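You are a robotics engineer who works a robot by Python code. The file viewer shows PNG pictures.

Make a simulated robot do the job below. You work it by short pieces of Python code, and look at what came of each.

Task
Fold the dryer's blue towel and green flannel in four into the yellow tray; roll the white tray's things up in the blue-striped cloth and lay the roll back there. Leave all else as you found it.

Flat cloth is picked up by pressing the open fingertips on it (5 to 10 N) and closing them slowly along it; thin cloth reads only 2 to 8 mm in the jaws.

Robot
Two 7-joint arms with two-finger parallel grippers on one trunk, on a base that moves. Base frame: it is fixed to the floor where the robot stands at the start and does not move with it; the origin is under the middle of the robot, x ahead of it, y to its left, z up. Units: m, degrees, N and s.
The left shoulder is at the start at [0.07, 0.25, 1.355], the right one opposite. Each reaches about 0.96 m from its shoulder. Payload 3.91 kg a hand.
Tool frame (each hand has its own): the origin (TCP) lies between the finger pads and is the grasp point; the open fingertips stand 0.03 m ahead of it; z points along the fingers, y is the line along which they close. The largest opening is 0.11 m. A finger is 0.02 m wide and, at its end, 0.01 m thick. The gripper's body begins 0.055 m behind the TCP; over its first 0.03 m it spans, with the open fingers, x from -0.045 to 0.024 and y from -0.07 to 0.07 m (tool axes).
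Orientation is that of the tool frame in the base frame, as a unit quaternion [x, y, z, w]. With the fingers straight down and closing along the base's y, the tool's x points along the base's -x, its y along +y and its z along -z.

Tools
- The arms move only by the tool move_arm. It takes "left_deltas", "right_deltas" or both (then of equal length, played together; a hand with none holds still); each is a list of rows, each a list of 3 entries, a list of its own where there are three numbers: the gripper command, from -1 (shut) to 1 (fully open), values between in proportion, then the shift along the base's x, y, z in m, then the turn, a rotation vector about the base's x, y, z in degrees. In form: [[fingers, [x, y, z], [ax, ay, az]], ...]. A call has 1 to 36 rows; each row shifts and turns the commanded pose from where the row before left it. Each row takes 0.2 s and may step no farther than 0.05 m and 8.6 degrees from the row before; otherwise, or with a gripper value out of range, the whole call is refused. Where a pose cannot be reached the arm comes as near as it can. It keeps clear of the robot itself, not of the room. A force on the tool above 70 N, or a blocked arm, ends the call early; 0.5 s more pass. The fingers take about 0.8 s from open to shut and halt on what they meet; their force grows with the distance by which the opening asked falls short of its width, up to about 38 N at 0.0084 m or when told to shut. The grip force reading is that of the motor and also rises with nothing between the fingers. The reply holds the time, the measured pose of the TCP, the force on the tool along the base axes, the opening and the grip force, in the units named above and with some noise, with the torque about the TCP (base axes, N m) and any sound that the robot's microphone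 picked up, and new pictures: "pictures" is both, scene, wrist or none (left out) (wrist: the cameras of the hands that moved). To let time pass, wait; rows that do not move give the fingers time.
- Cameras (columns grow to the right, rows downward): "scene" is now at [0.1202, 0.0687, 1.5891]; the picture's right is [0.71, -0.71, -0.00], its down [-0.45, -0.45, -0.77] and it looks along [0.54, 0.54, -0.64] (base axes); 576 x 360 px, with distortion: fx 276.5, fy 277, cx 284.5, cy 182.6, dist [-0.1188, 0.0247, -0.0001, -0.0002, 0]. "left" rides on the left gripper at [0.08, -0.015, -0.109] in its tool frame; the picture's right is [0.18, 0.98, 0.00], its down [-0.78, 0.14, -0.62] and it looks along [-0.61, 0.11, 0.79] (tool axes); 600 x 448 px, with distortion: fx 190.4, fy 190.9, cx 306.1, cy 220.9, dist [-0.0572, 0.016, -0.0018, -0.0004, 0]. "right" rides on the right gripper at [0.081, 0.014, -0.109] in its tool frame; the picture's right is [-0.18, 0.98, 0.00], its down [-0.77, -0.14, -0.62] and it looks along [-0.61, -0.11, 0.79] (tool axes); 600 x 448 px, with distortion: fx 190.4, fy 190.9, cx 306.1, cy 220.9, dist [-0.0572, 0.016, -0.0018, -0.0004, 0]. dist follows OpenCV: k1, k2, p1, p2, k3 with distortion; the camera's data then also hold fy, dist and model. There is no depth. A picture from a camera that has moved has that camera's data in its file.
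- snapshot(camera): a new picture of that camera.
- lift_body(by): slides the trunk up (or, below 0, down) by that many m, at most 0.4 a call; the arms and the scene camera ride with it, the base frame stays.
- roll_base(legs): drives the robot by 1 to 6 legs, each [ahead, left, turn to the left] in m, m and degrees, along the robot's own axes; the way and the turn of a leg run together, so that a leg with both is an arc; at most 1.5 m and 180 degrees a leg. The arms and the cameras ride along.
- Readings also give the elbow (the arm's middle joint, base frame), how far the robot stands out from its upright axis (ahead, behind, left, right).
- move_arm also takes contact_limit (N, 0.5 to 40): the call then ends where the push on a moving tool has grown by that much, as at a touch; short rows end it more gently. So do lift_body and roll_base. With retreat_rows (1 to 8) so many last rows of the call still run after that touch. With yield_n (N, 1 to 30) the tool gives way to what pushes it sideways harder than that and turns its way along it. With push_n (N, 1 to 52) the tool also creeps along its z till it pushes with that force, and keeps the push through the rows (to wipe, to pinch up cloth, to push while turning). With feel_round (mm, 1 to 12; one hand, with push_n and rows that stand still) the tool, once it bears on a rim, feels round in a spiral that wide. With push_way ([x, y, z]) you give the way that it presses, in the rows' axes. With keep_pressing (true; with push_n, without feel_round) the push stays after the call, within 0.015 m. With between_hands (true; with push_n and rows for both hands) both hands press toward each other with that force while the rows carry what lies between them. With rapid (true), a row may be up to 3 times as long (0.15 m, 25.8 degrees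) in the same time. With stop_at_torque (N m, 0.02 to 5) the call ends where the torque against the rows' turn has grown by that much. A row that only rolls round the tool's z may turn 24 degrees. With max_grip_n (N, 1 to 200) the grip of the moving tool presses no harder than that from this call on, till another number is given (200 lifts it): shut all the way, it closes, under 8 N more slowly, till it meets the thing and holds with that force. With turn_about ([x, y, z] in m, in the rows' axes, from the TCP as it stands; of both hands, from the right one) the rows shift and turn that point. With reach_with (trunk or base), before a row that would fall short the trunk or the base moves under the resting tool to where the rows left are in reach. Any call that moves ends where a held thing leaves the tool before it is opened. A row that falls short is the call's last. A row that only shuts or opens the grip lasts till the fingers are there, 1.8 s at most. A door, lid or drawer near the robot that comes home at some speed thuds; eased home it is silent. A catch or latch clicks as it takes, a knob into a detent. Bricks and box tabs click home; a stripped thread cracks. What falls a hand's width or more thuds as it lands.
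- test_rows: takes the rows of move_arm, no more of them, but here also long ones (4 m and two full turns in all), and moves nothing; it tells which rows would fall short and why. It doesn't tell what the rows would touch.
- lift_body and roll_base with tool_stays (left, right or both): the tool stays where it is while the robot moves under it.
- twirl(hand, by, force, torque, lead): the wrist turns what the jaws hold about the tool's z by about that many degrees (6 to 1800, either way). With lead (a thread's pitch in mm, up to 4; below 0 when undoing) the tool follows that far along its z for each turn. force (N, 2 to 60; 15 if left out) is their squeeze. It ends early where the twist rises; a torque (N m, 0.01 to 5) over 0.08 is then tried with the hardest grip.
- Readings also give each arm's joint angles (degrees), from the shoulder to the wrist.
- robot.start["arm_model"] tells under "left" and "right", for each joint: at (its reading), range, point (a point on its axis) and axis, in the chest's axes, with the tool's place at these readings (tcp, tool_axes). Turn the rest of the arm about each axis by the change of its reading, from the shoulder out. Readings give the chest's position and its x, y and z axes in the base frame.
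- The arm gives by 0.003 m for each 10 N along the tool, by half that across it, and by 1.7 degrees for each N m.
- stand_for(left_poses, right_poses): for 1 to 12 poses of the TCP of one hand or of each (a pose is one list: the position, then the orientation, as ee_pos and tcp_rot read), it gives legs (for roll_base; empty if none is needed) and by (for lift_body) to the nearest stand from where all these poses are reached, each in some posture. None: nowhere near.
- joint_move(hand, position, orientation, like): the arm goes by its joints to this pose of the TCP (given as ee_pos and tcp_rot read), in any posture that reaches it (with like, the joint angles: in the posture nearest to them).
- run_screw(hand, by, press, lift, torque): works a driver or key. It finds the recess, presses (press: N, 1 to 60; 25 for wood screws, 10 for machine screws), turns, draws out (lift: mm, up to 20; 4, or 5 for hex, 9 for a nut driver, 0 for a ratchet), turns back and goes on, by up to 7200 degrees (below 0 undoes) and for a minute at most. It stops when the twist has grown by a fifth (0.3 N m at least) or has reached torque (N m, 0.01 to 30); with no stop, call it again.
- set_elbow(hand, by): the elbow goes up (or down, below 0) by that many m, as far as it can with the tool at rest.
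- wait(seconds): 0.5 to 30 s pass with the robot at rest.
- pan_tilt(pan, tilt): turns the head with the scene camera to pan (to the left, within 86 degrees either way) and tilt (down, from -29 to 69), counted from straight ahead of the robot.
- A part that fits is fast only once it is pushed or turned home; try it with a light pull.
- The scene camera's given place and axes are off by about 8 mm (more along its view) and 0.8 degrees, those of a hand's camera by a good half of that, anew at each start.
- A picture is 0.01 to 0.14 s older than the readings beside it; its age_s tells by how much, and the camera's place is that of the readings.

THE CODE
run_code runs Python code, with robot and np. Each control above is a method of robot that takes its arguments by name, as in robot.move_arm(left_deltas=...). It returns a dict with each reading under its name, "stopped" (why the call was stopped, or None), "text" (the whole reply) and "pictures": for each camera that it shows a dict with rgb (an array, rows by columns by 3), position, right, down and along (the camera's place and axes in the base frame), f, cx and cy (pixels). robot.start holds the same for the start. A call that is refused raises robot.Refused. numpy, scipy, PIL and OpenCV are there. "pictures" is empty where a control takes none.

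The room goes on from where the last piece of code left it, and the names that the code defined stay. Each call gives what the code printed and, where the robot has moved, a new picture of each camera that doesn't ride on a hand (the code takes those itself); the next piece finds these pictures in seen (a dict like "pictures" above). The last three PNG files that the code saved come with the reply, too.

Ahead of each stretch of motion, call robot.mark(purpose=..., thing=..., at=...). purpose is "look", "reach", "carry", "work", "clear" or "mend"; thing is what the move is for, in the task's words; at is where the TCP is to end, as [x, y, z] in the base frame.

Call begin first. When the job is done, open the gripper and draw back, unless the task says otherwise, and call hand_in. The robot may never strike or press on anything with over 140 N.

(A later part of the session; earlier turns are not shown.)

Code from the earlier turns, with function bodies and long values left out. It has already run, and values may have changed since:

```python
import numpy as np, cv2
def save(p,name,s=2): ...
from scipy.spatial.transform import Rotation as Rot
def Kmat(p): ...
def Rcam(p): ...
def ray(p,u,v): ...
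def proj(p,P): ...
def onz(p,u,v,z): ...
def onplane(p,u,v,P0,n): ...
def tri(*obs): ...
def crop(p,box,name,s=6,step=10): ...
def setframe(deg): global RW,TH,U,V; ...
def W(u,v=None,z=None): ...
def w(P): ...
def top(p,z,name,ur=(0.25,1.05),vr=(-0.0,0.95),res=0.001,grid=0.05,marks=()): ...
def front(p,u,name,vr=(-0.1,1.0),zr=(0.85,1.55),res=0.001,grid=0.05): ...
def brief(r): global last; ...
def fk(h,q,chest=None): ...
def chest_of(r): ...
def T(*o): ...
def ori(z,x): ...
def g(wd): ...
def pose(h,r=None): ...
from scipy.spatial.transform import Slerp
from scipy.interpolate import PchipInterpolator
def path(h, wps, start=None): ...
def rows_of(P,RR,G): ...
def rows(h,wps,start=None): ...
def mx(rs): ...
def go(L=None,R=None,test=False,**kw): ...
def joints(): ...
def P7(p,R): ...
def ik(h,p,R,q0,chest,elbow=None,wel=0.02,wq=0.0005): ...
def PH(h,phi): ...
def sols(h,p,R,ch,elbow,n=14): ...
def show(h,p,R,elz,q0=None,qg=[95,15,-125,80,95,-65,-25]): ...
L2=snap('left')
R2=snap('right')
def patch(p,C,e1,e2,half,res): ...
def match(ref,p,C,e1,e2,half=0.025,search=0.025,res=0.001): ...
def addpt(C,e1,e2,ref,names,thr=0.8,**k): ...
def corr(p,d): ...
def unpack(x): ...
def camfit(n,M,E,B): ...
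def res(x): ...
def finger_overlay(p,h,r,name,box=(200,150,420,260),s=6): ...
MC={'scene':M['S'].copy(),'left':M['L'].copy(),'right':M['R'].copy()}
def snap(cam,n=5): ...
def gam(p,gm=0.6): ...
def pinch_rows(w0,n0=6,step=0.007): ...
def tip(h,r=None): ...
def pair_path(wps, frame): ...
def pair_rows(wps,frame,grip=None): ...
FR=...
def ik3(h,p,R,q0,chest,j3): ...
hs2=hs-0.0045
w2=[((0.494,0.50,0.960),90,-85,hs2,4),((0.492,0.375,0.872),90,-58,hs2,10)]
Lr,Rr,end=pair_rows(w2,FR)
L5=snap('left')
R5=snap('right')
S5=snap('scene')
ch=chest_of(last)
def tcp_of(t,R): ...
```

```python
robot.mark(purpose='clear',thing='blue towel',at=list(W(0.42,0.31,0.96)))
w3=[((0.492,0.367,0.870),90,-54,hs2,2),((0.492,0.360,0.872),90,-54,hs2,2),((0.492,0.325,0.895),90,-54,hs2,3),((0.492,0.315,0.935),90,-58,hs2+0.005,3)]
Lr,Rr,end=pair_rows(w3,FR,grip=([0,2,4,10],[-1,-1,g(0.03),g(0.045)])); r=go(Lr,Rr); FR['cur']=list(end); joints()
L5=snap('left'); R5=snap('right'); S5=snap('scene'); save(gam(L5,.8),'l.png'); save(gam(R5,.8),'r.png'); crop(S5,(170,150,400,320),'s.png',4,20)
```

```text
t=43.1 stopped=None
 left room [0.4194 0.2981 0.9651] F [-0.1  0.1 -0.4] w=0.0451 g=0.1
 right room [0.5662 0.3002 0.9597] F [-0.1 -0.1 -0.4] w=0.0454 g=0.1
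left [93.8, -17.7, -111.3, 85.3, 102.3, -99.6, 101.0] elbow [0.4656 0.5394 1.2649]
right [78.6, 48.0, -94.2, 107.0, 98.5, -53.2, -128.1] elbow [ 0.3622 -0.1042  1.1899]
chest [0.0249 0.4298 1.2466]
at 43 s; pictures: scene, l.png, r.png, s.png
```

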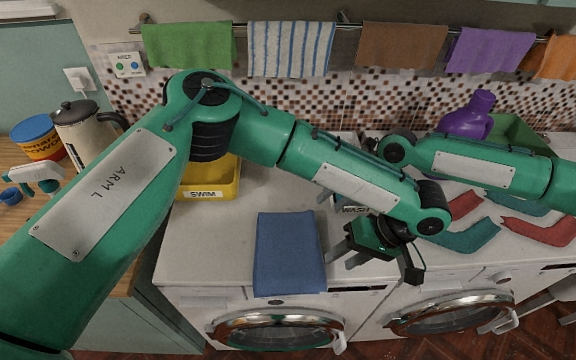

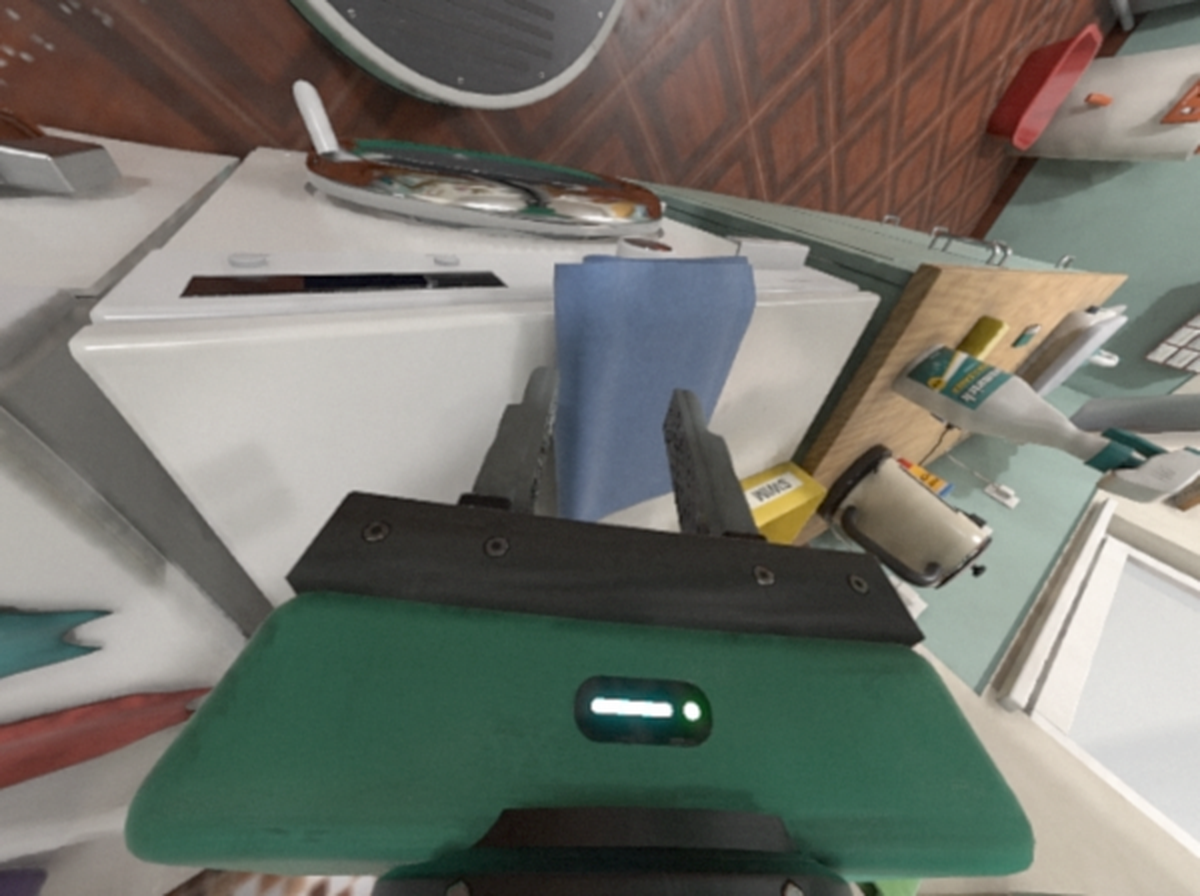

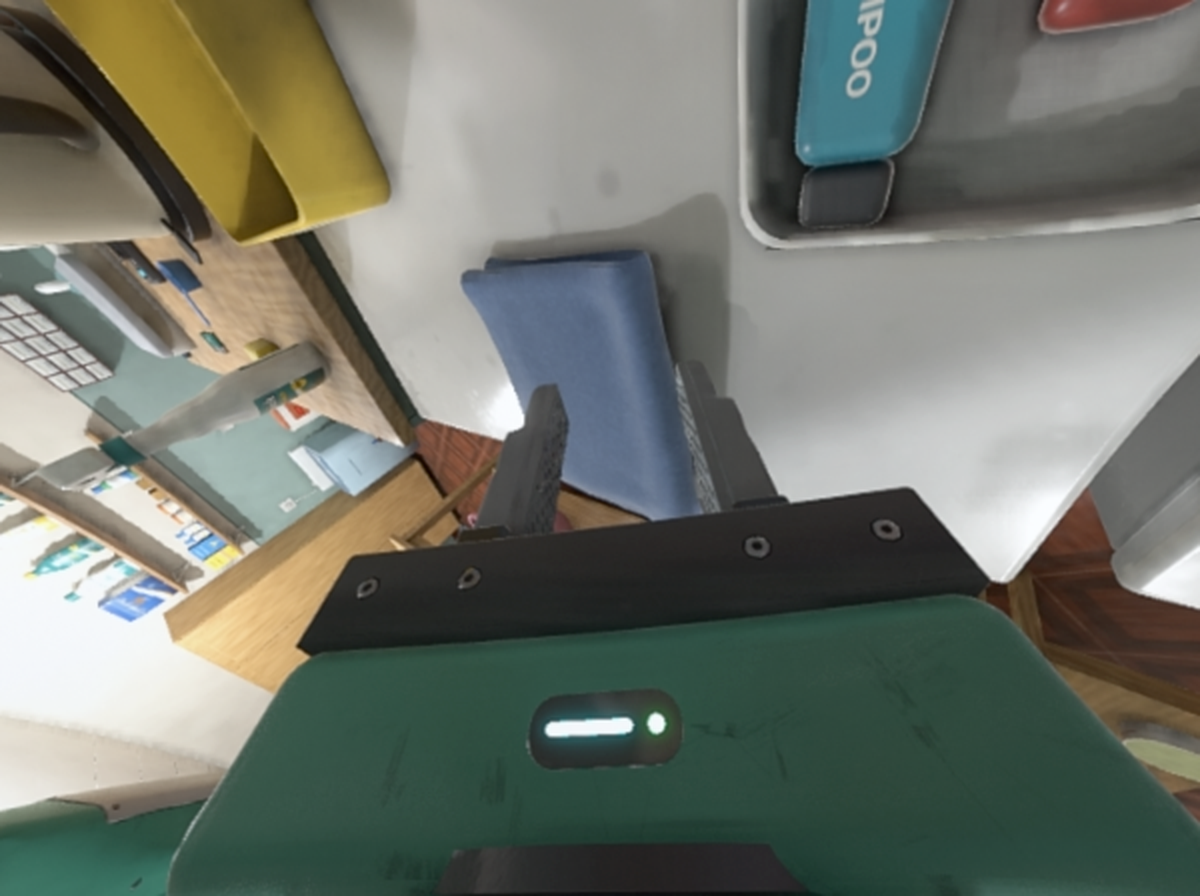

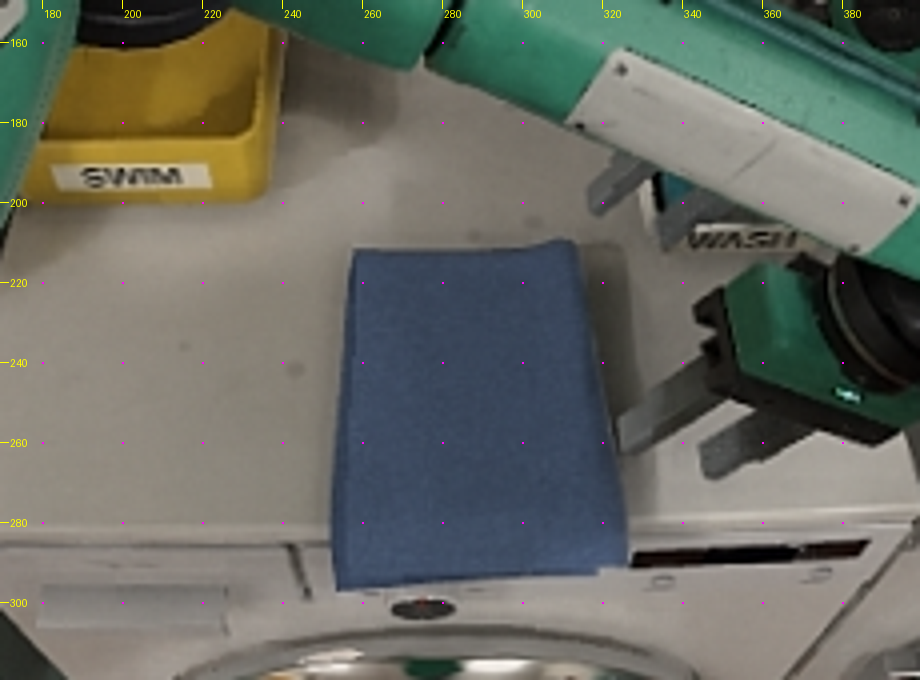

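```python
print('NL',T((S5,253.5,296.5),(L5,374,129)),'NR',T((S5,326,291),(L5,277.5,132)),'NR2',T((S5,319,293),(L5,293,127.5)),'FL',T((S5,258,211.5),(R5,231,137)),'FR',T((S5,312,209.5),(R5,323,126)))
print('edge',w(onz(L5,270,156,0.85)),w(onz(L5,390,150,0.85)),w(onz(L5,100,168,0.85)))
def PH2(h,phi,gam_):
    return PH(h,phi)*Rot.from_rotvec([0,-np.radians(gam_),0])
print(w(PH2('left',0,20).apply([0,0,1])),w(PH2('right',0,20).apply([0,0,1])))
def track(h,P,RR,q0=None,every=3,pr=True):
    q=np.array(last[h+'_joint angles'] if q0 is None else q0,float); ch=chest_of(last); o=[]
    for i in range(1,len(P)):
        q,e,a,el=ik(h,P[i],RR[i],q,ch,None,wq=0.002)
        t,Rt,PP,A=fk(h,q,ch); o.append((q,e,w(PP),w(t),Rt))
        if pr and (i%every==0 or i==len(P)-1): print(h,i,np.round(q).astype(int),'%.3f'%e,'el',np.round(el,2),'wr',np.round(w(PP[5]),2),'cam',np.round(w(t+Rt@[.08,0,-.11]),2))
    return o
def mid(a,b,s): return Slerp([0,1],Rot.concatenate([a,b]))(s)
GL=PH2('left',-5,20); GR=PH2('right',-5,20)
RL=pose('left')[1]; RRr=pose('right')[1]
print(np.degrees((GL*RL.inv()).magnitude()),np.degrees((GR*RRr.inv()).magnitude()))
wl=[((0.385,0.42,0.965),mid(RL,GL,0.35),g(0.06),7),((0.335,0.475,0.92),mid(RL,GL,0.75),g(0.07),7),(tcp_of((0.362,0.478,0.868),GL),GL,g(0.07),6)]
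wr=[((0.48,0.285,0.97),mid(RRr,GR,0.35),g(0.06),7),((0.36,0.33,0.94),mid(RRr,GR,0.75),g(0.07),7),(tcp_of((0.362,0.358,0.863),GR),GR,g(0.07),6)]
PL=path('left',wl); PR=path('right',wr); track('left',*PL[:2]); track('right',*PR[:2]); go(rows_of(*PL),rows_of(*PR),test=True)
```

```text
NL (array([0.3824, 0.4914, 0.8428]), [0.0014, 0.0014]) NR (array([0.3902, 0.326 , 0.852 ]), [0.0015, 0.0015]) NR2 (array([0.3846, 0.3428, 0.8545]), [0.0012, 0.0012]) FL (array([0.5966, 0.4873, 0.8691]), [0.0046, 0.0046]) FR (array([0.6042, 0.3388, 0.8672]), [0.0058, 0.0058])
edge [0.4185 0.3207 0.85  ] [0.4139 0.5452 0.85  ] [0.4218 0.1758 0.85  ]
[ 0.9397 -0.342   0.    ] [0.9397 0.342  0.    ]
117.7163455536575 86.44125147640145
left 3 [  99  -15 -116  101   93  -99  101] 0.000 el [0.47 0.55 1.3 ] wr [0.36 0.25 1.11] cam [0.3  0.32 1.04]
left 6 [ 103  -16 -122  115   84 -100  103] 0.000 el [0.46 0.55 1.32] wr [0.3  0.31 1.09] cam [0.27 0.39 1.02]
left 9 [ 104  -22 -130  125   73 -103  107] 0.000 el [0.45 0.51 1.32] wr [0.23 0.36 1.06] cam [0.24 0.45 1.  ]
left 12 [  95  -23 -140  132   54 -115  106] 0.013 el [0.45 0.51 1.26] wr [0.19 0.43 1.02] cam [0.23 0.52 0.97]
left 15 [  94  -23 -147  134   38 -115   95] 0.038 el [0.46 0.51 1.26] wr [0.19 0.46 1.  ] cam [0.26 0.54 0.96]
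left 18 [  94  -23 -147  133   28 -115   82] 0.071 el [0.46 0.51 1.26] wr [0.19 0.46 1.  ] cam [0.27 0.53 0.96]
left 20 [  55   20 -142  126  -55 -112   23] 0.000 el [0.4  0.8  1.02] wr [0.16 0.55 0.89] cam [0.26 0.6  0.88]
right 3 [  76   56  -94  118   87  -41 -115] 0.000 el [ 0.32 -0.14  1.18] wr [0.5  0.17 1.11] cam [0.59 0.21 1.06]
right 6 [ 68  62 -91 128  63 -32 -92] 0.000 el [ 0.27 -0.17  1.17] wr [0.43 0.16 1.1 ] cam [0.53 0.18 1.05]
right 9 [ 45  65 -78 138  24 -33 -61] 0.000 el [ 0.22 -0.18  1.12] wr [0.35 0.17 1.07] cam [0.45 0.18 1.04]
right 12 [ 16  59 -67 144 -16 -41 -39] 0.002 el [ 0.16 -0.16  1.03] wr [0.26 0.2  1.03] cam [0.37 0.19 1.  ]
right 15 [ -2  50 -63 142 -46 -44 -26] 0.000 el [ 0.09 -0.12  0.98] wr [0.2  0.23 0.98] cam [0.31 0.21 0.97]
right 18 [-11  43 -62 133 -70 -45  -9] 0.000 el [ 0.04 -0.08  0.95] wr [0.17 0.26 0.92] cam [0.27 0.23 0.91]
right 20 [-13  39 -63 126 -84 -48   3] 0.000 el [ 0.02 -0.06  0.93] wr [0.16 0.28 0.88] cam [0.26 0.23 0.87]
[(np.float64(0.0221), np.float64(6.73), 20), (np.float64(0.0226), np.float64(4.94), 20)]
left hand would fall short: row 10, 11, 12, 13, 14, 15, 16, 17, 18, 19, 20 (row 10: the arm would meet the robot's body; short by 0.004 m and 2.0 degrees; another posture of the arm reaches the last pose; with reach_with the robot looks for a place from which the rows are in reach)
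right hand would fall short: row 12 (row 12: joint 4 at its end (1 is at the shoulder); short by 0.011 m and 2.0 degrees; another posture of the arm reaches the last pose; with reach_with the robot looks for a place from which the rows are in reach)
at 43 s; pictures: scene
```

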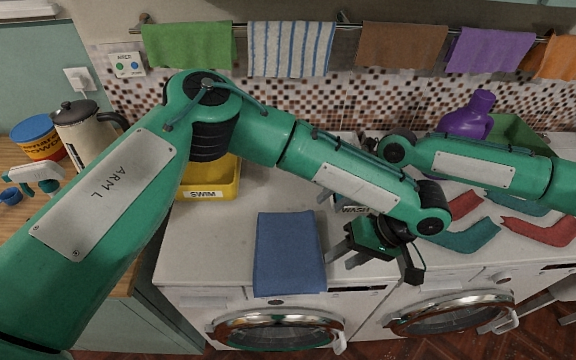

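```python
R2c=corr(R2,MC['right']); L2c=corr(L2,MC['left'])
print('table leg',w(onz(R2c,497,144,0)),'ladder',w(onz(L2c,160,178,0)),w(onz(L2c,107,14,0)))
def track(h,P,RR,q0=None,every=3,pr=True,shift=(0,0,0)):
    q=np.array(last[h+'_joint angles'] if q0 is None else q0,float); ch=chest_of(last); ch=(ch[0]+W(shift),ch[1]); o=[]
    for i in range(1,len(P)):
        q,e,a,el=ik(h,P[i],RR[i],q,ch,None,wq=0.002)
        t,Rt,PP,A=fk(h,q,ch); o.append((q,e,w(PP),w(t),Rt))
        if pr and (i%every==0 or i==len(P)-1): print(h,i,np.round(q).astype(int),'%.3f'%e,'el',np.round(el,2),'wr',np.round(w(PP[5]),2),'cam',np.round(w(t+Rt@[.08,0,-.11]),2))
    return o
sh=np.array([-0.17,0,0])
GL=PH2('left',-8,22); GR=PH2('right',-8,22)
wl=[((0.31,0.42,0.955),mid(RL,GL,0.3),g(0.06),6),((0.335,0.49,0.915),mid(RL,GL,0.7),g(0.07),7),(tcp_of((0.362,0.478,0.868),GL),GL,g(0.07),6)]
wr=[((0.385,0.29,0.96),mid(RRr,GR,0.3),g(0.06),6),((0.345,0.32,0.925),mid(RRr,GR,0.7),g(0.07),7),(tcp_of((0.362,0.352,0.863),GR),GR,g(0.07),6)]
PL=path('left',wl,start=(pose('left')[0]+sh,RL)); PR=path('right',wr,start=(pose('right')[0]+sh,RRr)); ol=track('left',*PL[:2],shift=sh); orr=track('right',*PR[:2],shift=sh)
```

```text
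table leg [-0.6499  0.8258  0.    ] ladder [-0.5483 -0.1868  0.    ] [-0.552  0.71   0.   ]
left 3 [  99  -12 -118   97   91  -97   94] 0.000 el [0.31 0.57 1.3 ] wr [0.24 0.26 1.11] cam [0.18 0.33 1.04]
left 6 [ 103  -10 -126  107   77  -94   90] 0.000 el [0.31 0.59 1.32] wr [0.22 0.32 1.09] cam [0.19 0.4  1.02]
left 9 [ 105  -10 -137  117   59  -92   91] 0.000 el [0.3  0.59 1.34] wr [0.19 0.39 1.05] cam [0.2  0.48 0.98]
left 12 [ 101   -9 -147  121   36  -97   90] 0.000 el [0.31 0.6  1.31] wr [0.16 0.45 1.  ] cam [0.21 0.54 0.95]
left 15 [  89    3 -147  121    3 -105   69] 0.000 el [0.32 0.69 1.23] wr [0.15 0.5  0.95] cam [0.23 0.57 0.92]
left 18 [  81   14 -147  118  -25  -99   52] 0.000 el [0.31 0.76 1.17] wr [0.16 0.55 0.91] cam [0.25 0.6  0.89]
left 19 [  80   17 -147  117  -33  -95   48] 0.000 el [0.3  0.78 1.16] wr [0.16 0.56 0.9 ] cam [0.26 0.6  0.88]
right 3 [  76   53  -94  112   91  -42 -119] 0.000 el [ 0.17 -0.13  1.18] wr [0.36 0.17 1.11] cam [0.45 0.21 1.05]
right 6 [  71   57  -92  117   75  -31 -102] 0.000 el [ 0.14 -0.15  1.17] wr [0.32 0.16 1.09] cam [0.42 0.19 1.04]
right 9 [ 53  58 -79 123  42 -29 -73] 0.000 el [ 0.1  -0.15  1.11] wr [0.27 0.17 1.06] cam [0.38 0.18 1.02]
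right 12 [ 28  52 -62 126  10 -32 -53] 0.000 el [ 0.05 -0.13  1.02] wr [0.22 0.2  1.01] cam [0.33 0.19 0.98]
right 15 [ 10  42 -49 125 -12 -32 -44] 0.000 el [-0.02 -0.08  0.95] wr [0.19 0.23 0.96] cam [0.3  0.2  0.94]
right 18 [ -6  28 -38 119 -32 -25 -38] 0.000 el [-0.1   0.    0.89] wr [0.17 0.26 0.91] cam [0.27 0.22 0.89]
right 19 [-10  21 -34 117 -39 -21 -36] 0.000 el [-0.13  0.04  0.87] wr [0.16 0.27 0.89] cam [0.26 0.23 0.88]
at 43 s; pictures: none, as the robot has not moved
```

```python
robot.mark(purpose='reach',thing='blue towel',at=list(W(0.385,0.47,0.865)))
r=robot.roll_base(legs=[[-0.14,0.0,0.0]]); brief(r); joints(); print(r['robot x, y, heading'])
RL=pose('left')[1]; RRr=pose('right')[1]
wl=[((0.33,0.43,0.955),mid(RL,GL,0.3),g(0.06),6),((0.34,0.50,0.915),mid(RL,GL,0.7),g(0.07),7),(tcp_of((0.365,0.476,0.866),GL),GL,g(0.07),6)]
wr=[((0.40,0.285,0.96),mid(RRr,GR,0.3),g(0.06),6),((0.35,0.315,0.925),mid(RRr,GR,0.7),g(0.07),7),(tcp_of((0.365,0.350,0.863),GR),GR,g(0.07),6)]
PL=path('left',wl); PR=path('right',wr); ol=track('left',*PL[:2]); go(rows_of(*PL),rows_of(*PR),test=True)
# lowest finger corners while they are over the dryer
for nm,PP in(('L',PL),('R',PR)):
    for i in range(0,len(PP[0]),2):
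        wd=(PP[2][i]+1)/2*0.11/2+0.01
        c=[PP[0][i]+w(PP[1][i].apply([x,y,0.03])) for x in(-.01,.01) for y in(-wd,wd)]
        print(nm,i,np.round(min(c,key=lambda a:a[2]),3),'umax %.3f'%max(a[0] for a in c))
```

```text
t=45.0 stopped=None
 left room [0.2825 0.2989 0.9651] F [-0.  -0.1 -0.4] w=0.0451 g=0.2
 right room [0.4291 0.3009 0.9598] F [-0.1  0.4 -0.4] w=0.0454 g=0.1
left [93.9, -17.8, -111.4, 85.3, 102.1, -99.6, 101.2] elbow [0.3284 0.5391 1.2649]
right [78.6, 48.0, -94.2, 107.0, 98.5, -53.2, -128.2] elbow [ 0.2252 -0.1032  1.19  ]
chest [-0.1123  0.4308  1.2466]
[-0.2575, 0.3678, 19.6]
left 3 [  99  -12 -118   99   91  -97   95] 0.000 el [0.34 0.58 1.3 ] wr [0.26 0.27 1.11] cam [0.21 0.33 1.04]
left 6 [ 103   -9 -126  110   77  -95   93] 0.000 el [0.34 0.59 1.32] wr [0.24 0.33 1.09] cam [0.21 0.41 1.01]
left 9 [ 105  -11 -137  120   59  -94   95] 0.000 el [0.34 0.58 1.33] wr [0.2  0.4  1.05] cam [0.21 0.49 0.98]
left 12 [ 100  -10 -147  125   35 -102   92] 0.000 el [0.35 0.6  1.3 ] wr [0.17 0.46 1.  ] cam [0.22 0.55 0.95]
left 15 [  87    4 -147  125    1 -110   68] 0.000 el [0.35 0.69 1.21] wr [0.16 0.51 0.95] cam [0.23 0.58 0.92]
left 18 [  79   14 -147  121  -27 -103   49] 0.000 el [0.34 0.76 1.16] wr [0.16 0.55 0.91] cam [0.26 0.6  0.89]
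left 19 [  77   16 -147  119  -34  -99   45] 0.000 el [0.33 0.78 1.14] wr [0.16 0.56 0.89] cam [0.27 0.6  0.88]
[(np.float64(0.0288), np.float64(6.74), 19), (np.float64(0.0122), np.float64(4.8), 19)]
every row is in reach
L 0 [0.292 0.288 0.922] umax 0.292
L 2 [0.295 0.342 0.918] umax 0.322
L 4 [0.314 0.388 0.912] umax 0.347
L 6 [0.327 0.424 0.904] umax 0.363
L 8 [0.335 0.454 0.895] umax 0.374
L 10 [0.342 0.481 0.882] umax 0.381
L 12 [0.349 0.497 0.868] umax 0.384
L 14 [0.354 0.5   0.855] umax 0.383
L 16 [0.358 0.498 0.842] umax 0.381
L 18 [0.361 0.491 0.828] umax 0.378
R 0 [0.439 0.289 0.917] umax 0.439
R 2 [0.411 0.283 0.915] umax 0.436
R 4 [0.403 0.28  0.912] umax 0.432
R 6 [0.393 0.282 0.91 ] umax 0.426
R 8 [0.381 0.291 0.904] umax 0.416
R 10 [0.367 0.305 0.892] umax 0.403
R 12 [0.357 0.32  0.878] umax 0.392
R 14 [0.353 0.333 0.865] umax 0.386
R 16 [0.352 0.344 0.849] umax 0.380
R 18 [0.362 0.336 0.829] umax 0.376
at 45 s; pictures: scene
```

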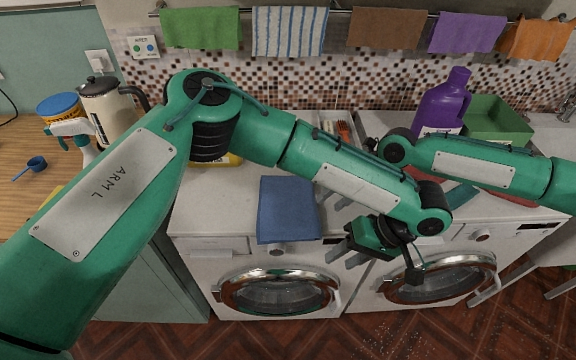

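```python
print('knob face',T((S5,275.3,301.5),(L5,322,122.5)))
r=go(rows_of(*PL),rows_of(*PR)); joints()
L6=snap('left'); R6=snap('right'); S6=snap('scene'); save(gam(L6,.8),'l.png'); save(gam(R6,.8),'r.png'); crop(S6,(180,150,400,320),'s.png',4,20)
```

```text
knob face (array([0.3934, 0.443 , 0.775 ]), [0.0014, 0.0014])
t=50.0 stopped=None
 left room [0.338  0.4881 0.8696] F [ 0.9 -0.3  0.3] w=0.0702 g=0.1
 right room [0.337  0.3398 0.8672] F [-0.3 -0.3 -0.3] w=0.0702 g=0.1
left [76.7, 16.0, -146.5, 119.0, -34.1, -98.9, 44.7] elbow [0.3284 0.7798 1.1419]
right [-10.4, 28.1, -39.7, 120.1, -51.4, -26.0, -20.7] elbow [-0.101   0.0059  0.8909]
chest [-0.1142  0.4329  1.2467]
at 50 s; pictures: scene, l.png, r.png, s.png
```

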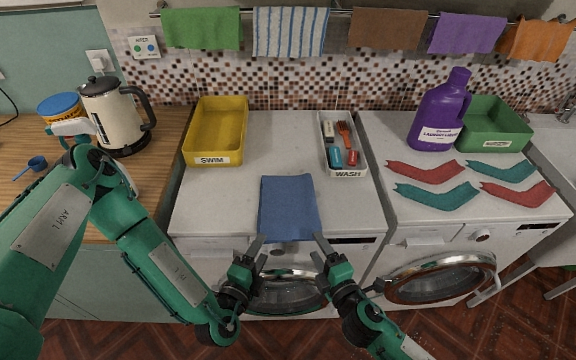

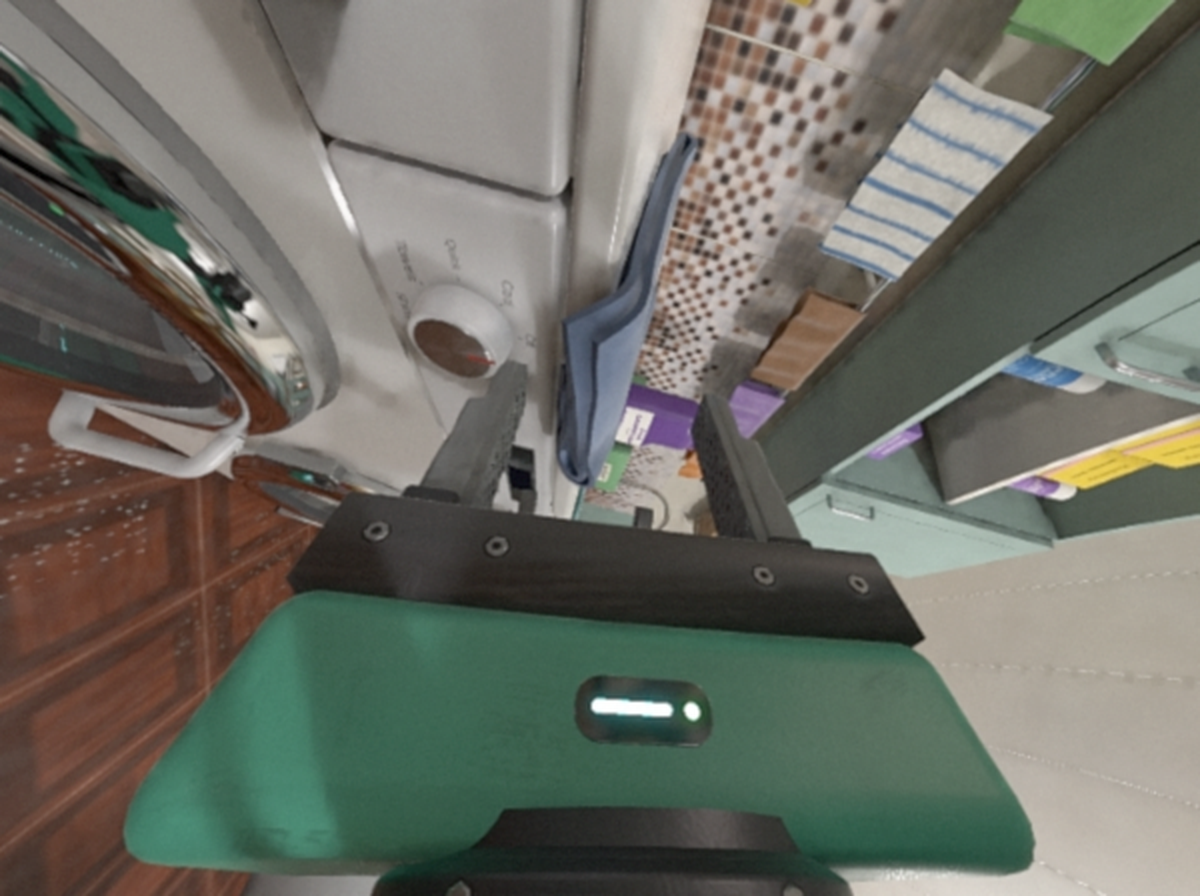

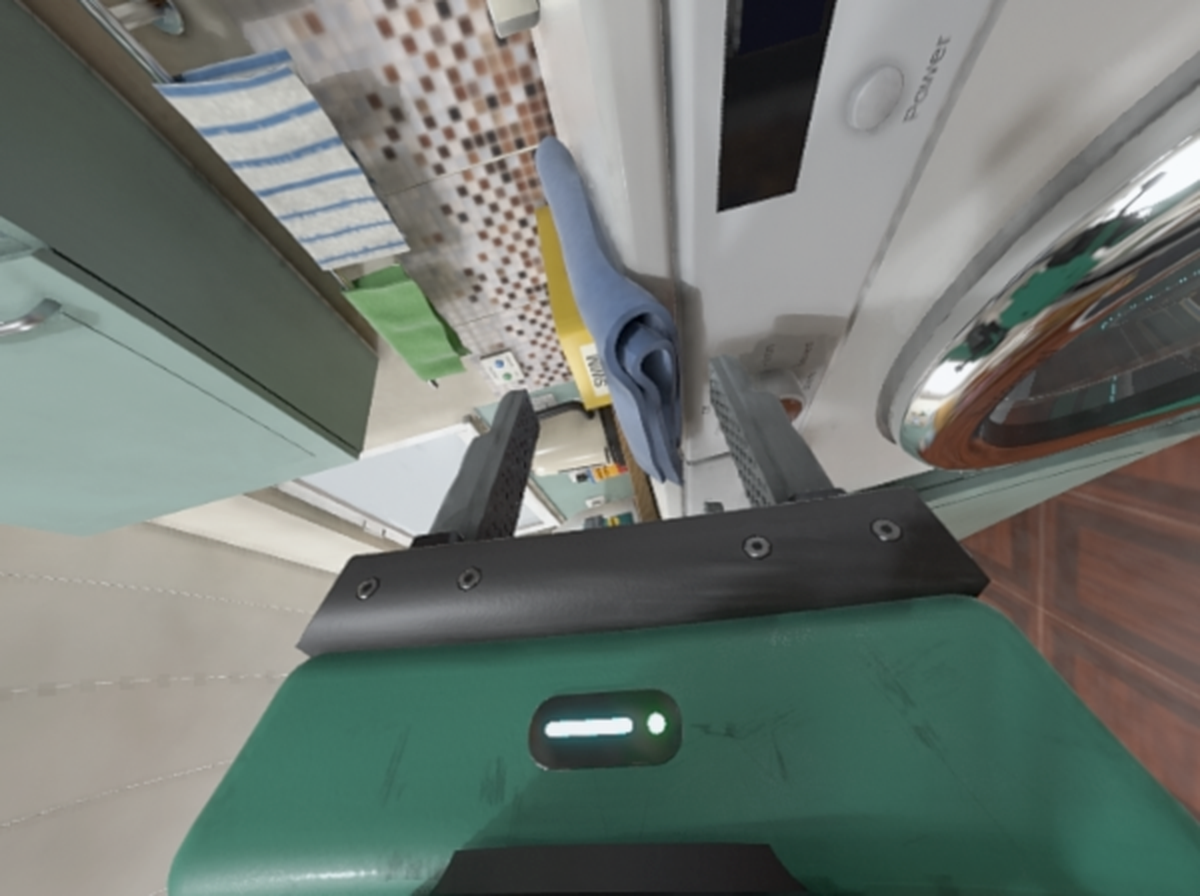

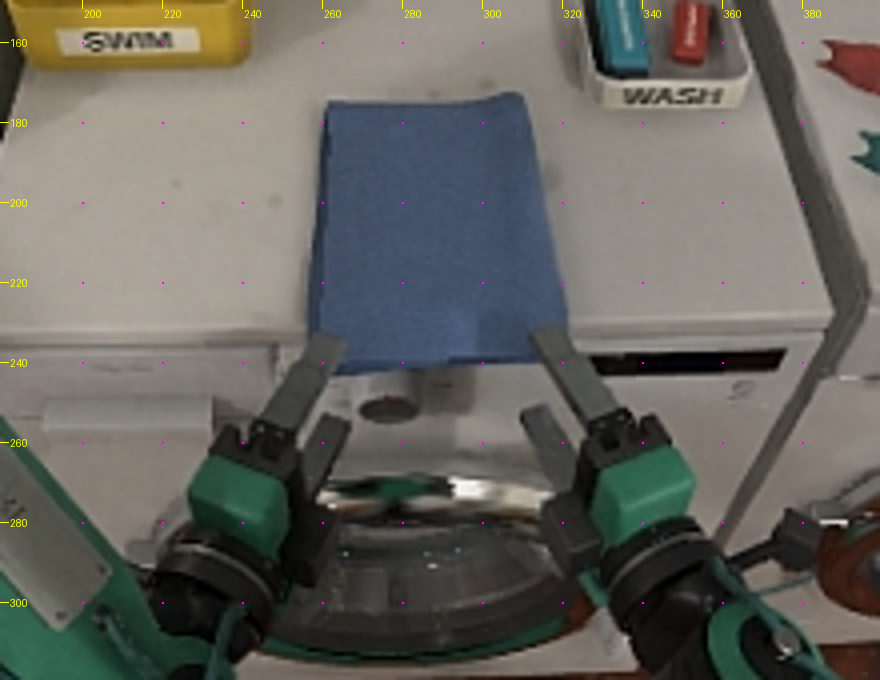

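```python
print(tip('left'),tip('right'))
wl=[(tcp_of((0.406,0.463,0.865),GL),GL,g(0.066),5),(None,None,g(0.03),3),(tcp_of((0.407,0.463,0.868),GL),GL,-1,4),(None,None,-1,1)]
wr=[(tcp_of((0.407,0.364,0.863),GR),GR,g(0.066),5),(None,None,g(0.03),3),(tcp_of((0.408,0.364,0.866),GR),GR,-1,4),(None,None,-1,1)]
r=go(rows('left',wl),rows('right',wr)); joints()
L7=snap('left'); R7=snap('right'); S7=snap('scene'); save(gam(L7,.8),'l.png'); save(gam(R7,.8),'r.png'); crop(S7,(180,150,400,320),'s.png',4,20)
```

```text
[0.3656 0.4769 0.8657] [0.3645 0.3511 0.8632]
t=64.4 stopped=None
 left room [0.3796 0.4742 0.8719] F [ 0.7 -1.2  0.3] w=0.0081 g=13.0
 right room [0.3805 0.3518 0.8703] F [-0.5  0.6 -0.6] w=0.0095 g=38.8
left [68.3, 26.4, -129.6, 114.7, -40.0, -83.2, 33.8] elbow [0.2909 0.8435 1.1011]
right [-3.2, 26.3, -41.5, 115.7, -46.7, -27.3, -22.6] elbow [-0.0566  0.0173  0.8831]
chest [-0.114   0.4331  1.2468]
at 64 s; pictures: scene, l.png, r.png, s.png
```

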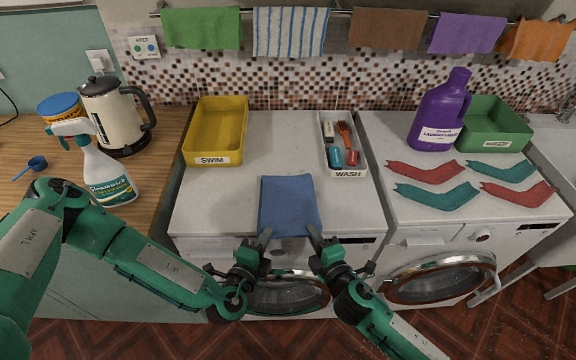

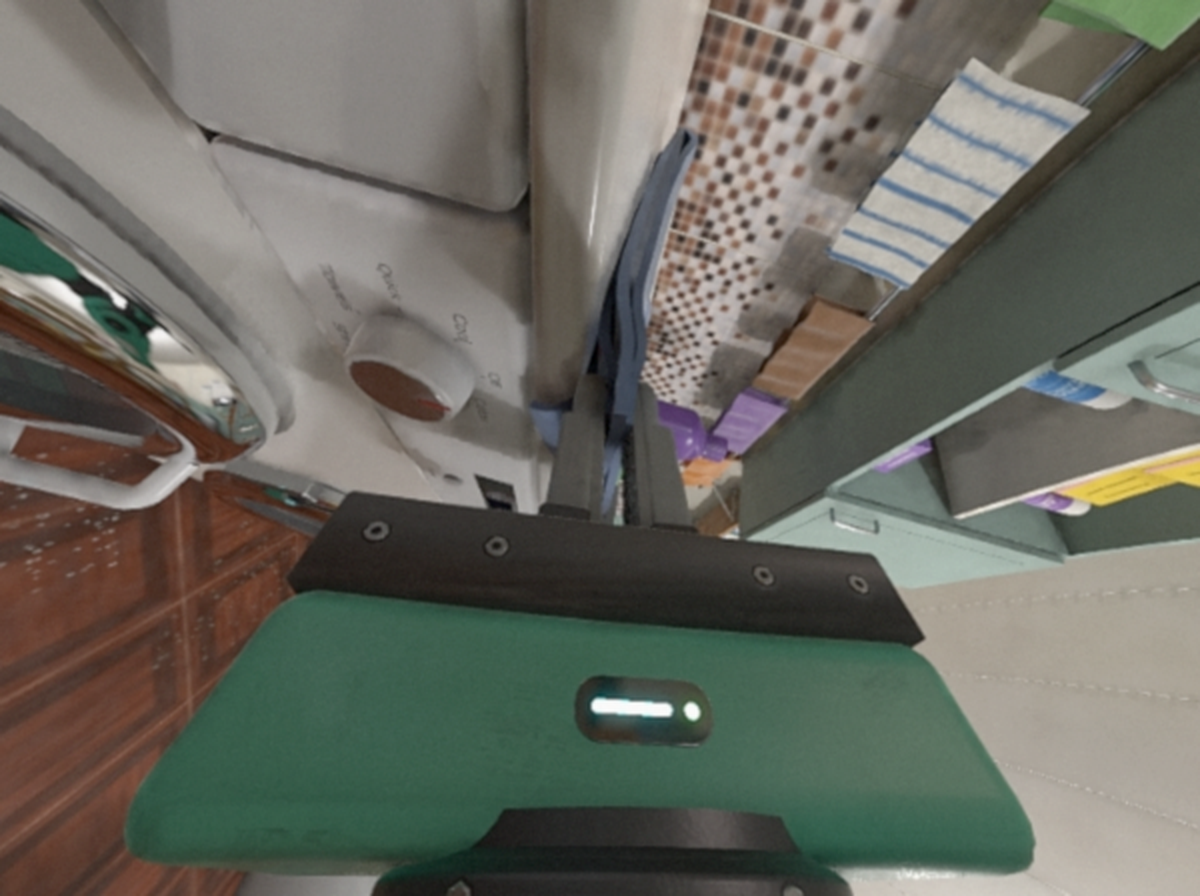

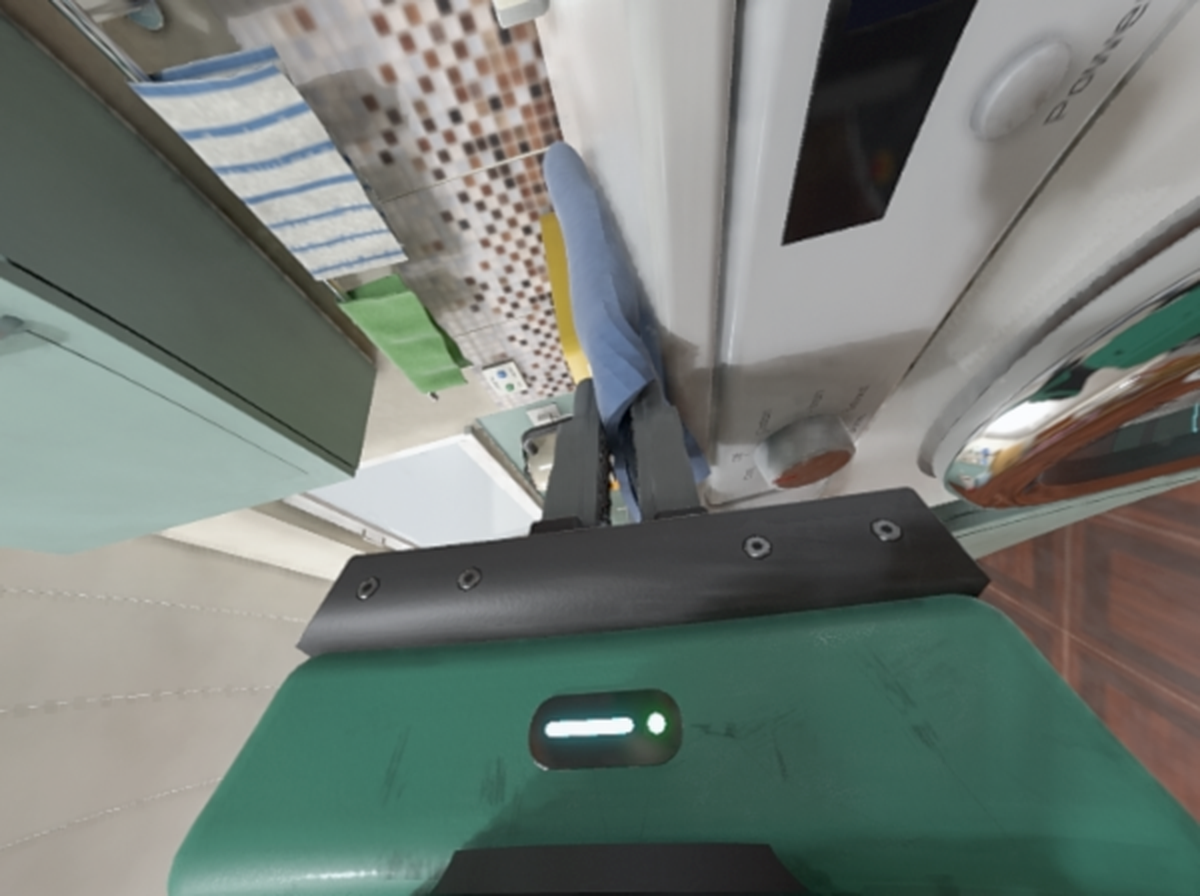

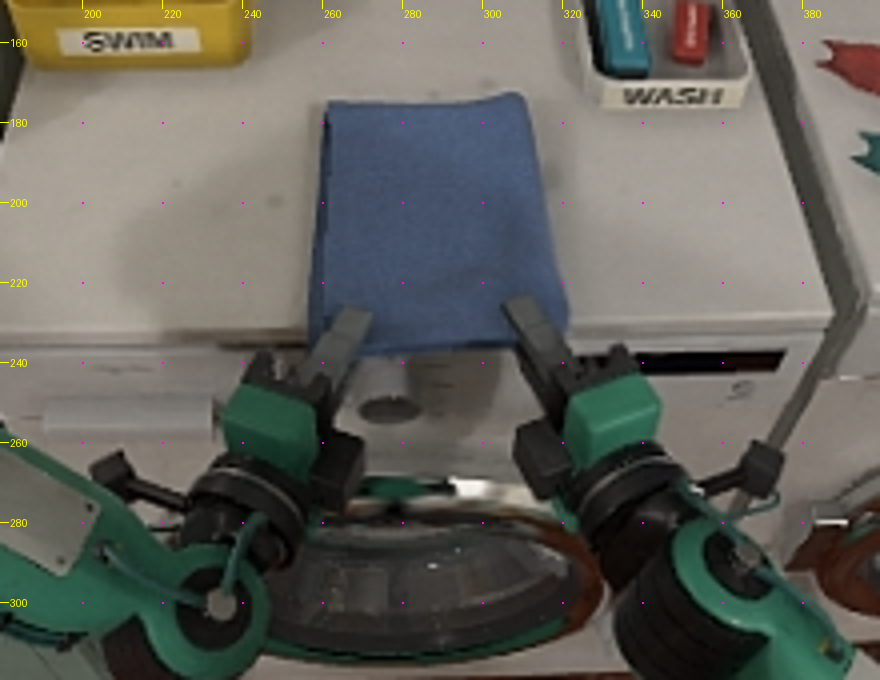

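```python
def seg(a,b,n=12): return np.array(a)+np.linspace(0,1,n)[:,None]*(np.array(b)-np.array(a))
def dseg(P,a,b):
    a=np.array(a);b=np.array(b); t=np.clip((P-a)@(b-a)/((b-a)@(b-a)),0,1); return np.linalg.norm(P-a-t[:,None]*(b-a),axis=1)
def dbox(P,lo,hi):
    q=np.maximum(np.array(lo)-P,P-np.array(hi)); return np.linalg.norm(np.maximum(q,0),axis=1)+np.minimum(q.max(1),0)
def tray_d(P,u0,u1,v0,v1,z):
    return np.min([dbox(P,(u0,v0,.85),(u0+.004,v1,z)),dbox(P,(u1-.004,v0,.85),(u1,v1,z)),dbox(P,(u0,v0,.85),(u1,v0+.004,z)),dbox(P,(u0,v1-.004,.85),(u1,v1,z))],0)
OB={'spray':lambda P:np.min([dbox(P,(0.485,0.848,1.10),(0.525,0.95,1.147)),dbox(P,(0.475,0.85,0.9),(0.54,0.95,1.04)),dseg(P,(0.507,0.895,1.0),(0.507,0.895,1.12))-0.02],0),
 'kettle':lambda P:np.min([dseg(P,(0.745,0.96,0.95),(0.745,0.96,1.07))-0.078,dbox(P,(0.74,0.84,0.95),(0.775,0.9,1.095))],0),
 'counter':lambda P:dbox(P,(0.385,0.785,0),(1.0,2,0.90)),'dryer':lambda P:dbox(P,(0.41,-0.5,0),(1.0,0.745,0.85)),
 'cabinet':lambda P:dbox(P,(0.68,-0.6,1.355),(1.0,0.76,2.0)),'rail':lambda P:dseg(P,(0.88,0.815,1.245),(0.895,-0.6,1.245))-0.008,'wall':lambda P:0.98-P[:,0],
 'yellow':lambda P:tray_d(P,0.655,0.967,0.561,0.749,0.922),'white':lambda P:tray_d(P,0.608,0.95,0.15,0.29,0.882),
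 'purple':lambda P:dseg(P,(0.76,-0.07,0.9),(0.78,-0.09,1.09))-0.07,
 'green':lambda P:dbox(P,(0.865,0.56,1.12),(0.91,0.80,1.25)),'striped':lambda P:dbox(P,(0.865,0.295,1.105),(0.91,0.535,1.25))}
HP=np.array([[x,y,z] for x in(-0.045,-0.01,0.024) for y in np.linspace(-0.07,0.07,9) for z in(-0.055,-0.085,-0.11)])
def clear(PP,t,Rt,skip=()):
    Rr=RW.T@Rt
    parts={'upper':(seg(PP[1],PP[3]),0.07),'fore':(seg(PP[3],PP[5]),np.linspace(0.065,0.048,12)),'neck':(seg(PP[5],t-0.12*Rr[:,2],4),0.045),'body':(t+HP@Rr.T,0.0),'cam':((t+Rr@np.array([0.085,0,-0.112]))[None],0.033)}
    return sorted([(round(float((f(P)-r).min()),3),k,n) for k,(P,r) in parts.items() for n,f in OB.items() if n not in skip])
def track(h,P,RR,q0=None,every=3,pr=True,shift=(0,0,0),skip=()):
    q=np.array(last[h+'_joint angles'] if q0 is None else q0,float); ch=chest_of(last); ch=(ch[0]+W(shift),ch[1]); o=[]
    for i in range(1,len(P)):
        q,e,a,el=ik(h,P[i],RR[i],q,ch,None,wq=0.002)
        t,Rt,PP,A=fk(h,q,ch); c=clear(w(PP),w(t),Rt,skip); o.append((q,e,c[0]))
        if pr and (i%every==0 or i==len(P)-1): print(h,i,np.round(q).astype(int),'%.3f'%e,'el',np.round(el,2),c[:2])
    if pr: print('  worst',min(x[2] for x in o))
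    return o
def nowclear(skip=()):
    for h in('left','right'):
        t,Rt,PP,A=fk(h,last[h+'_joint angles'],chest_of(last)); print(h,clear(w(PP),w(t),Rt,skip)[:3])
def pair_path(wps,frame,start=None):
    ts=np.cumsum([0]+[x[4] for x in wps]); vals=np.array([frame['cur']]+[list(x[0])+[x[1],x[2],x[3]] for x in wps],float)
    X=PchipInterpolator(ts,vals)(np.arange(ts[-1]+1)); out={}
    for h,sg in(('left',1),('right',-1)):
        P=[];RR=[]
        for x in X:
            Rz=Rot.from_rotvec([0,0,np.radians(x[3])])
            R=Rz*PH2(h,x[4],frame.get('toe',0)); t=x[:3]+Rz.apply([0,sg*x[5],0])+frame[h]
            P.append(t-w(R.apply([0,0,0.03]))); RR.append(R)
        P=np.array(P)
        if start is None: p0,R0_=pose(h); P[0]=p0; RR[0]=R0_
        out[h]=(P,Rot.concatenate(RR))
    return out,X[-1]
tl,tr=tip('left'),tip('right'); print(tl,tr); hs=(tl[1]-tr[1])/2
FR={'left':np.array([0,0,0.002]),'right':np.zeros(3),'toe':22,'cur':[0.4075,(tl[1]+tr[1])/2,tr[2],0,-8,hs]}
hs=hs-0.002
wA=[((0.43,0.42,0.93),0,-15,hs,4),((0.48,0.48,1.06),0,-28,hs,6),((0.53,0.57,1.135),0,-28,hs,6)]
wB=[((0.78,0.655,1.115),0,-22,hs,6),((0.893,0.655,1.06),0,-15,hs,6),((0.865,0.655,1.01),0,-22,hs,4),((0.79,0.655,0.935),0,-45,hs,6),((0.725,0.655,0.885),0,-66,hs,7)]
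ql,e,a,el=ik('left',*pose('left'),[-3,26,-41,116,-47,-27,-23],chest_of(last),0.87); print(ql,e,el)
oA,endA=pair_path(wA,FR)
sh=np.array([0.135,0.06,0]); F2=dict(FR); F2['cur']=list(np.array(endA)+np.r_[sh,0,0,0]); oB,_=pair_path(wB,F2,start=1)
for h,q0 in(('left',ql),('right',None)):
    o=track(h,*oA[h],q0=q0,every=4); track(h,*oB[h],q0=o[-1][0],shift=sh,every=4)
```

```text
[0.407  0.4628 0.868 ] [0.4081 0.3629 0.8665]
[ -2.6939  21.6079 -42.668  114.2919 -46.3273 -28.7585 -26.2695] 7.292374535596855e-08 [-0.0477  0.8157  0.8707]
left 4 [ 10  26 -47 123 -23 -46 -36] 0.000 el [0.03 0.85 0.89] [(0.073, 'body', 'dryer'), (0.099, 'cam', 'dryer')]
left 8 [ 26  31 -43 130   7 -65 -42] 0.000 el [0.12 0.87 0.94] [(0.145, 'body', 'dryer'), (0.172, 'fore', 'counter')]
left 12 [ 35  36 -35 129  25 -70 -45] 0.000 el [0.16 0.91 0.99] [(0.146, 'cam', 'spray'), (0.171, 'fore', 'counter')]
left 16 [ 40  43 -29 124  39 -67 -51] 0.000 el [0.16 0.95 1.03] [(0.08, 'cam', 'spray'), (0.153, 'fore', 'spray')]
  worst (0.071, 'body', 'dryer')
left 4 [ 42  41 -30 111  39 -56 -60] 0.000 el [0.31 0.99 1.03] [(-0.037, 'fore', 'spray'), (0.051, 'neck', 'spray')]
left 8 [ 46  35 -33  95  39 -44 -69] 0.000 el [0.34 0.96 1.03] [(-0.061, 'fore', 'spray'), (0.009, 'cam', 'kettle')]
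left 12 [ 49  30 -37  78  42 -30 -78] 0.000 el [0.37 0.93 1.03] [(-0.051, 'fore', 'spray'), (-0.011, 'cam', 'kettle')]
left 16 [ 45  32 -37  82  42 -34 -75] 0.000 el [0.35 0.94 1.01] [(-0.05, 'fore', 'spray'), (-0.028, 'cam', 'kettle')]
left 20 [ 42  34 -39  86  47 -47 -70] 0.000 el [0.33 0.95 1.01] [(-0.055, 'fore', 'spray'), (-0.026, 'cam', 'kettle')]
left 24 [ 42  36 -40  88  53 -59 -66] 0.000 el [0.32 0.96 1.01] [(-0.051, 'fore', 'spray'), (0.0, 'cam', 'kettle')]
left 28 [ 42  36 -41  88  58 -68 -64] 0.000 el [0.32 0.97 1.01] [(-0.05, 'fore', 'spray'), (0.012, 'body', 'yellow')]
left 29 [ 42  36 -41  88  59 -70 -63] 0.000 el [0.32 0.97 1.01] [(-0.051, 'fore', 'spray'), (0.013, 'body', 'yellow')]
  worst (-0.062, 'fore', 'spray')
right 4 [ 11  30 -48 123 -22 -45 -33] 0.000 el [ 0.03 -0.01  0.9 ] [(0.072, 'body', 'dryer'), (0.098, 'cam', 'dryer')]
right 8 [ 29  24 -49 126   2 -69 -41] 0.000 el [0.14 0.03 0.93] [(0.143, 'body', 'dryer'), (0.183, 'cam', 'dryer')]
right 12 [ 41  14 -48 120   8 -80 -43] 0.000 el [0.22 0.1  0.96] [(0.151, 'upper', 'dryer'), (0.156, 'fore', 'dryer')]
right 16 [ 49   4 -49 110   8 -82 -43] 0.000 el [0.26 0.17 1.  ] [(0.138, 'upper', 'dryer'), (0.143, 'fore', 'dryer')]
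  worst (0.071, 'body', 'dryer')
right 4 [ 52   2 -49  95   6 -69 -44] 0.000 el [0.41 0.24 1.01] [(0.093, 'upper', 'dryer'), (0.098, 'fore', 'dryer')]
right 8 [ 55   0 -49  78   4 -52 -46] 0.000 el [0.42 0.25 1.03] [(0.082, 'body', 'green'), (0.084, 'body', 'striped')]
right 12 [ 57  -4 -49  60   0 -35 -45] 0.000 el [0.43 0.28 1.04] [(0.022, 'body', 'green'), (0.028, 'body', 'striped')]
right 16 [ 54  -2 -50  64   4 -40 -46] 0.000 el [0.41 0.27 1.02] [(0.043, 'body', 'green'), (0.043, 'body', 'striped')]
right 20 [ 51  -1 -51  69  15 -52 -47] 0.000 el [0.4  0.26 1.  ] [(0.023, 'body', 'yellow'), (0.074, 'neck', 'yellow')]
right 24 [ 49  -1 -50  72  24 -64 -48] 0.000 el [0.4  0.26 0.99] [(0.01, 'body', 'yellow'), (0.06, 'neck', 'yellow')]
right 28 [ 48  -2 -48  71  31 -72 -47] 0.000 el [0.39 0.27 0.99] [(0.01, 'body', 'yellow'), (0.048, 'neck', 'yellow')]
right 29 [ 48  -2 -48  71  32 -74 -47] 0.000 el [0.39 0.27 0.99] [(0.012, 'body', 'yellow'), (0.046, 'neck', 'yellow')]
  worst (0.008, 'body', 'yellow')
at 64 s; pictures: none, as the robot has not moved
```

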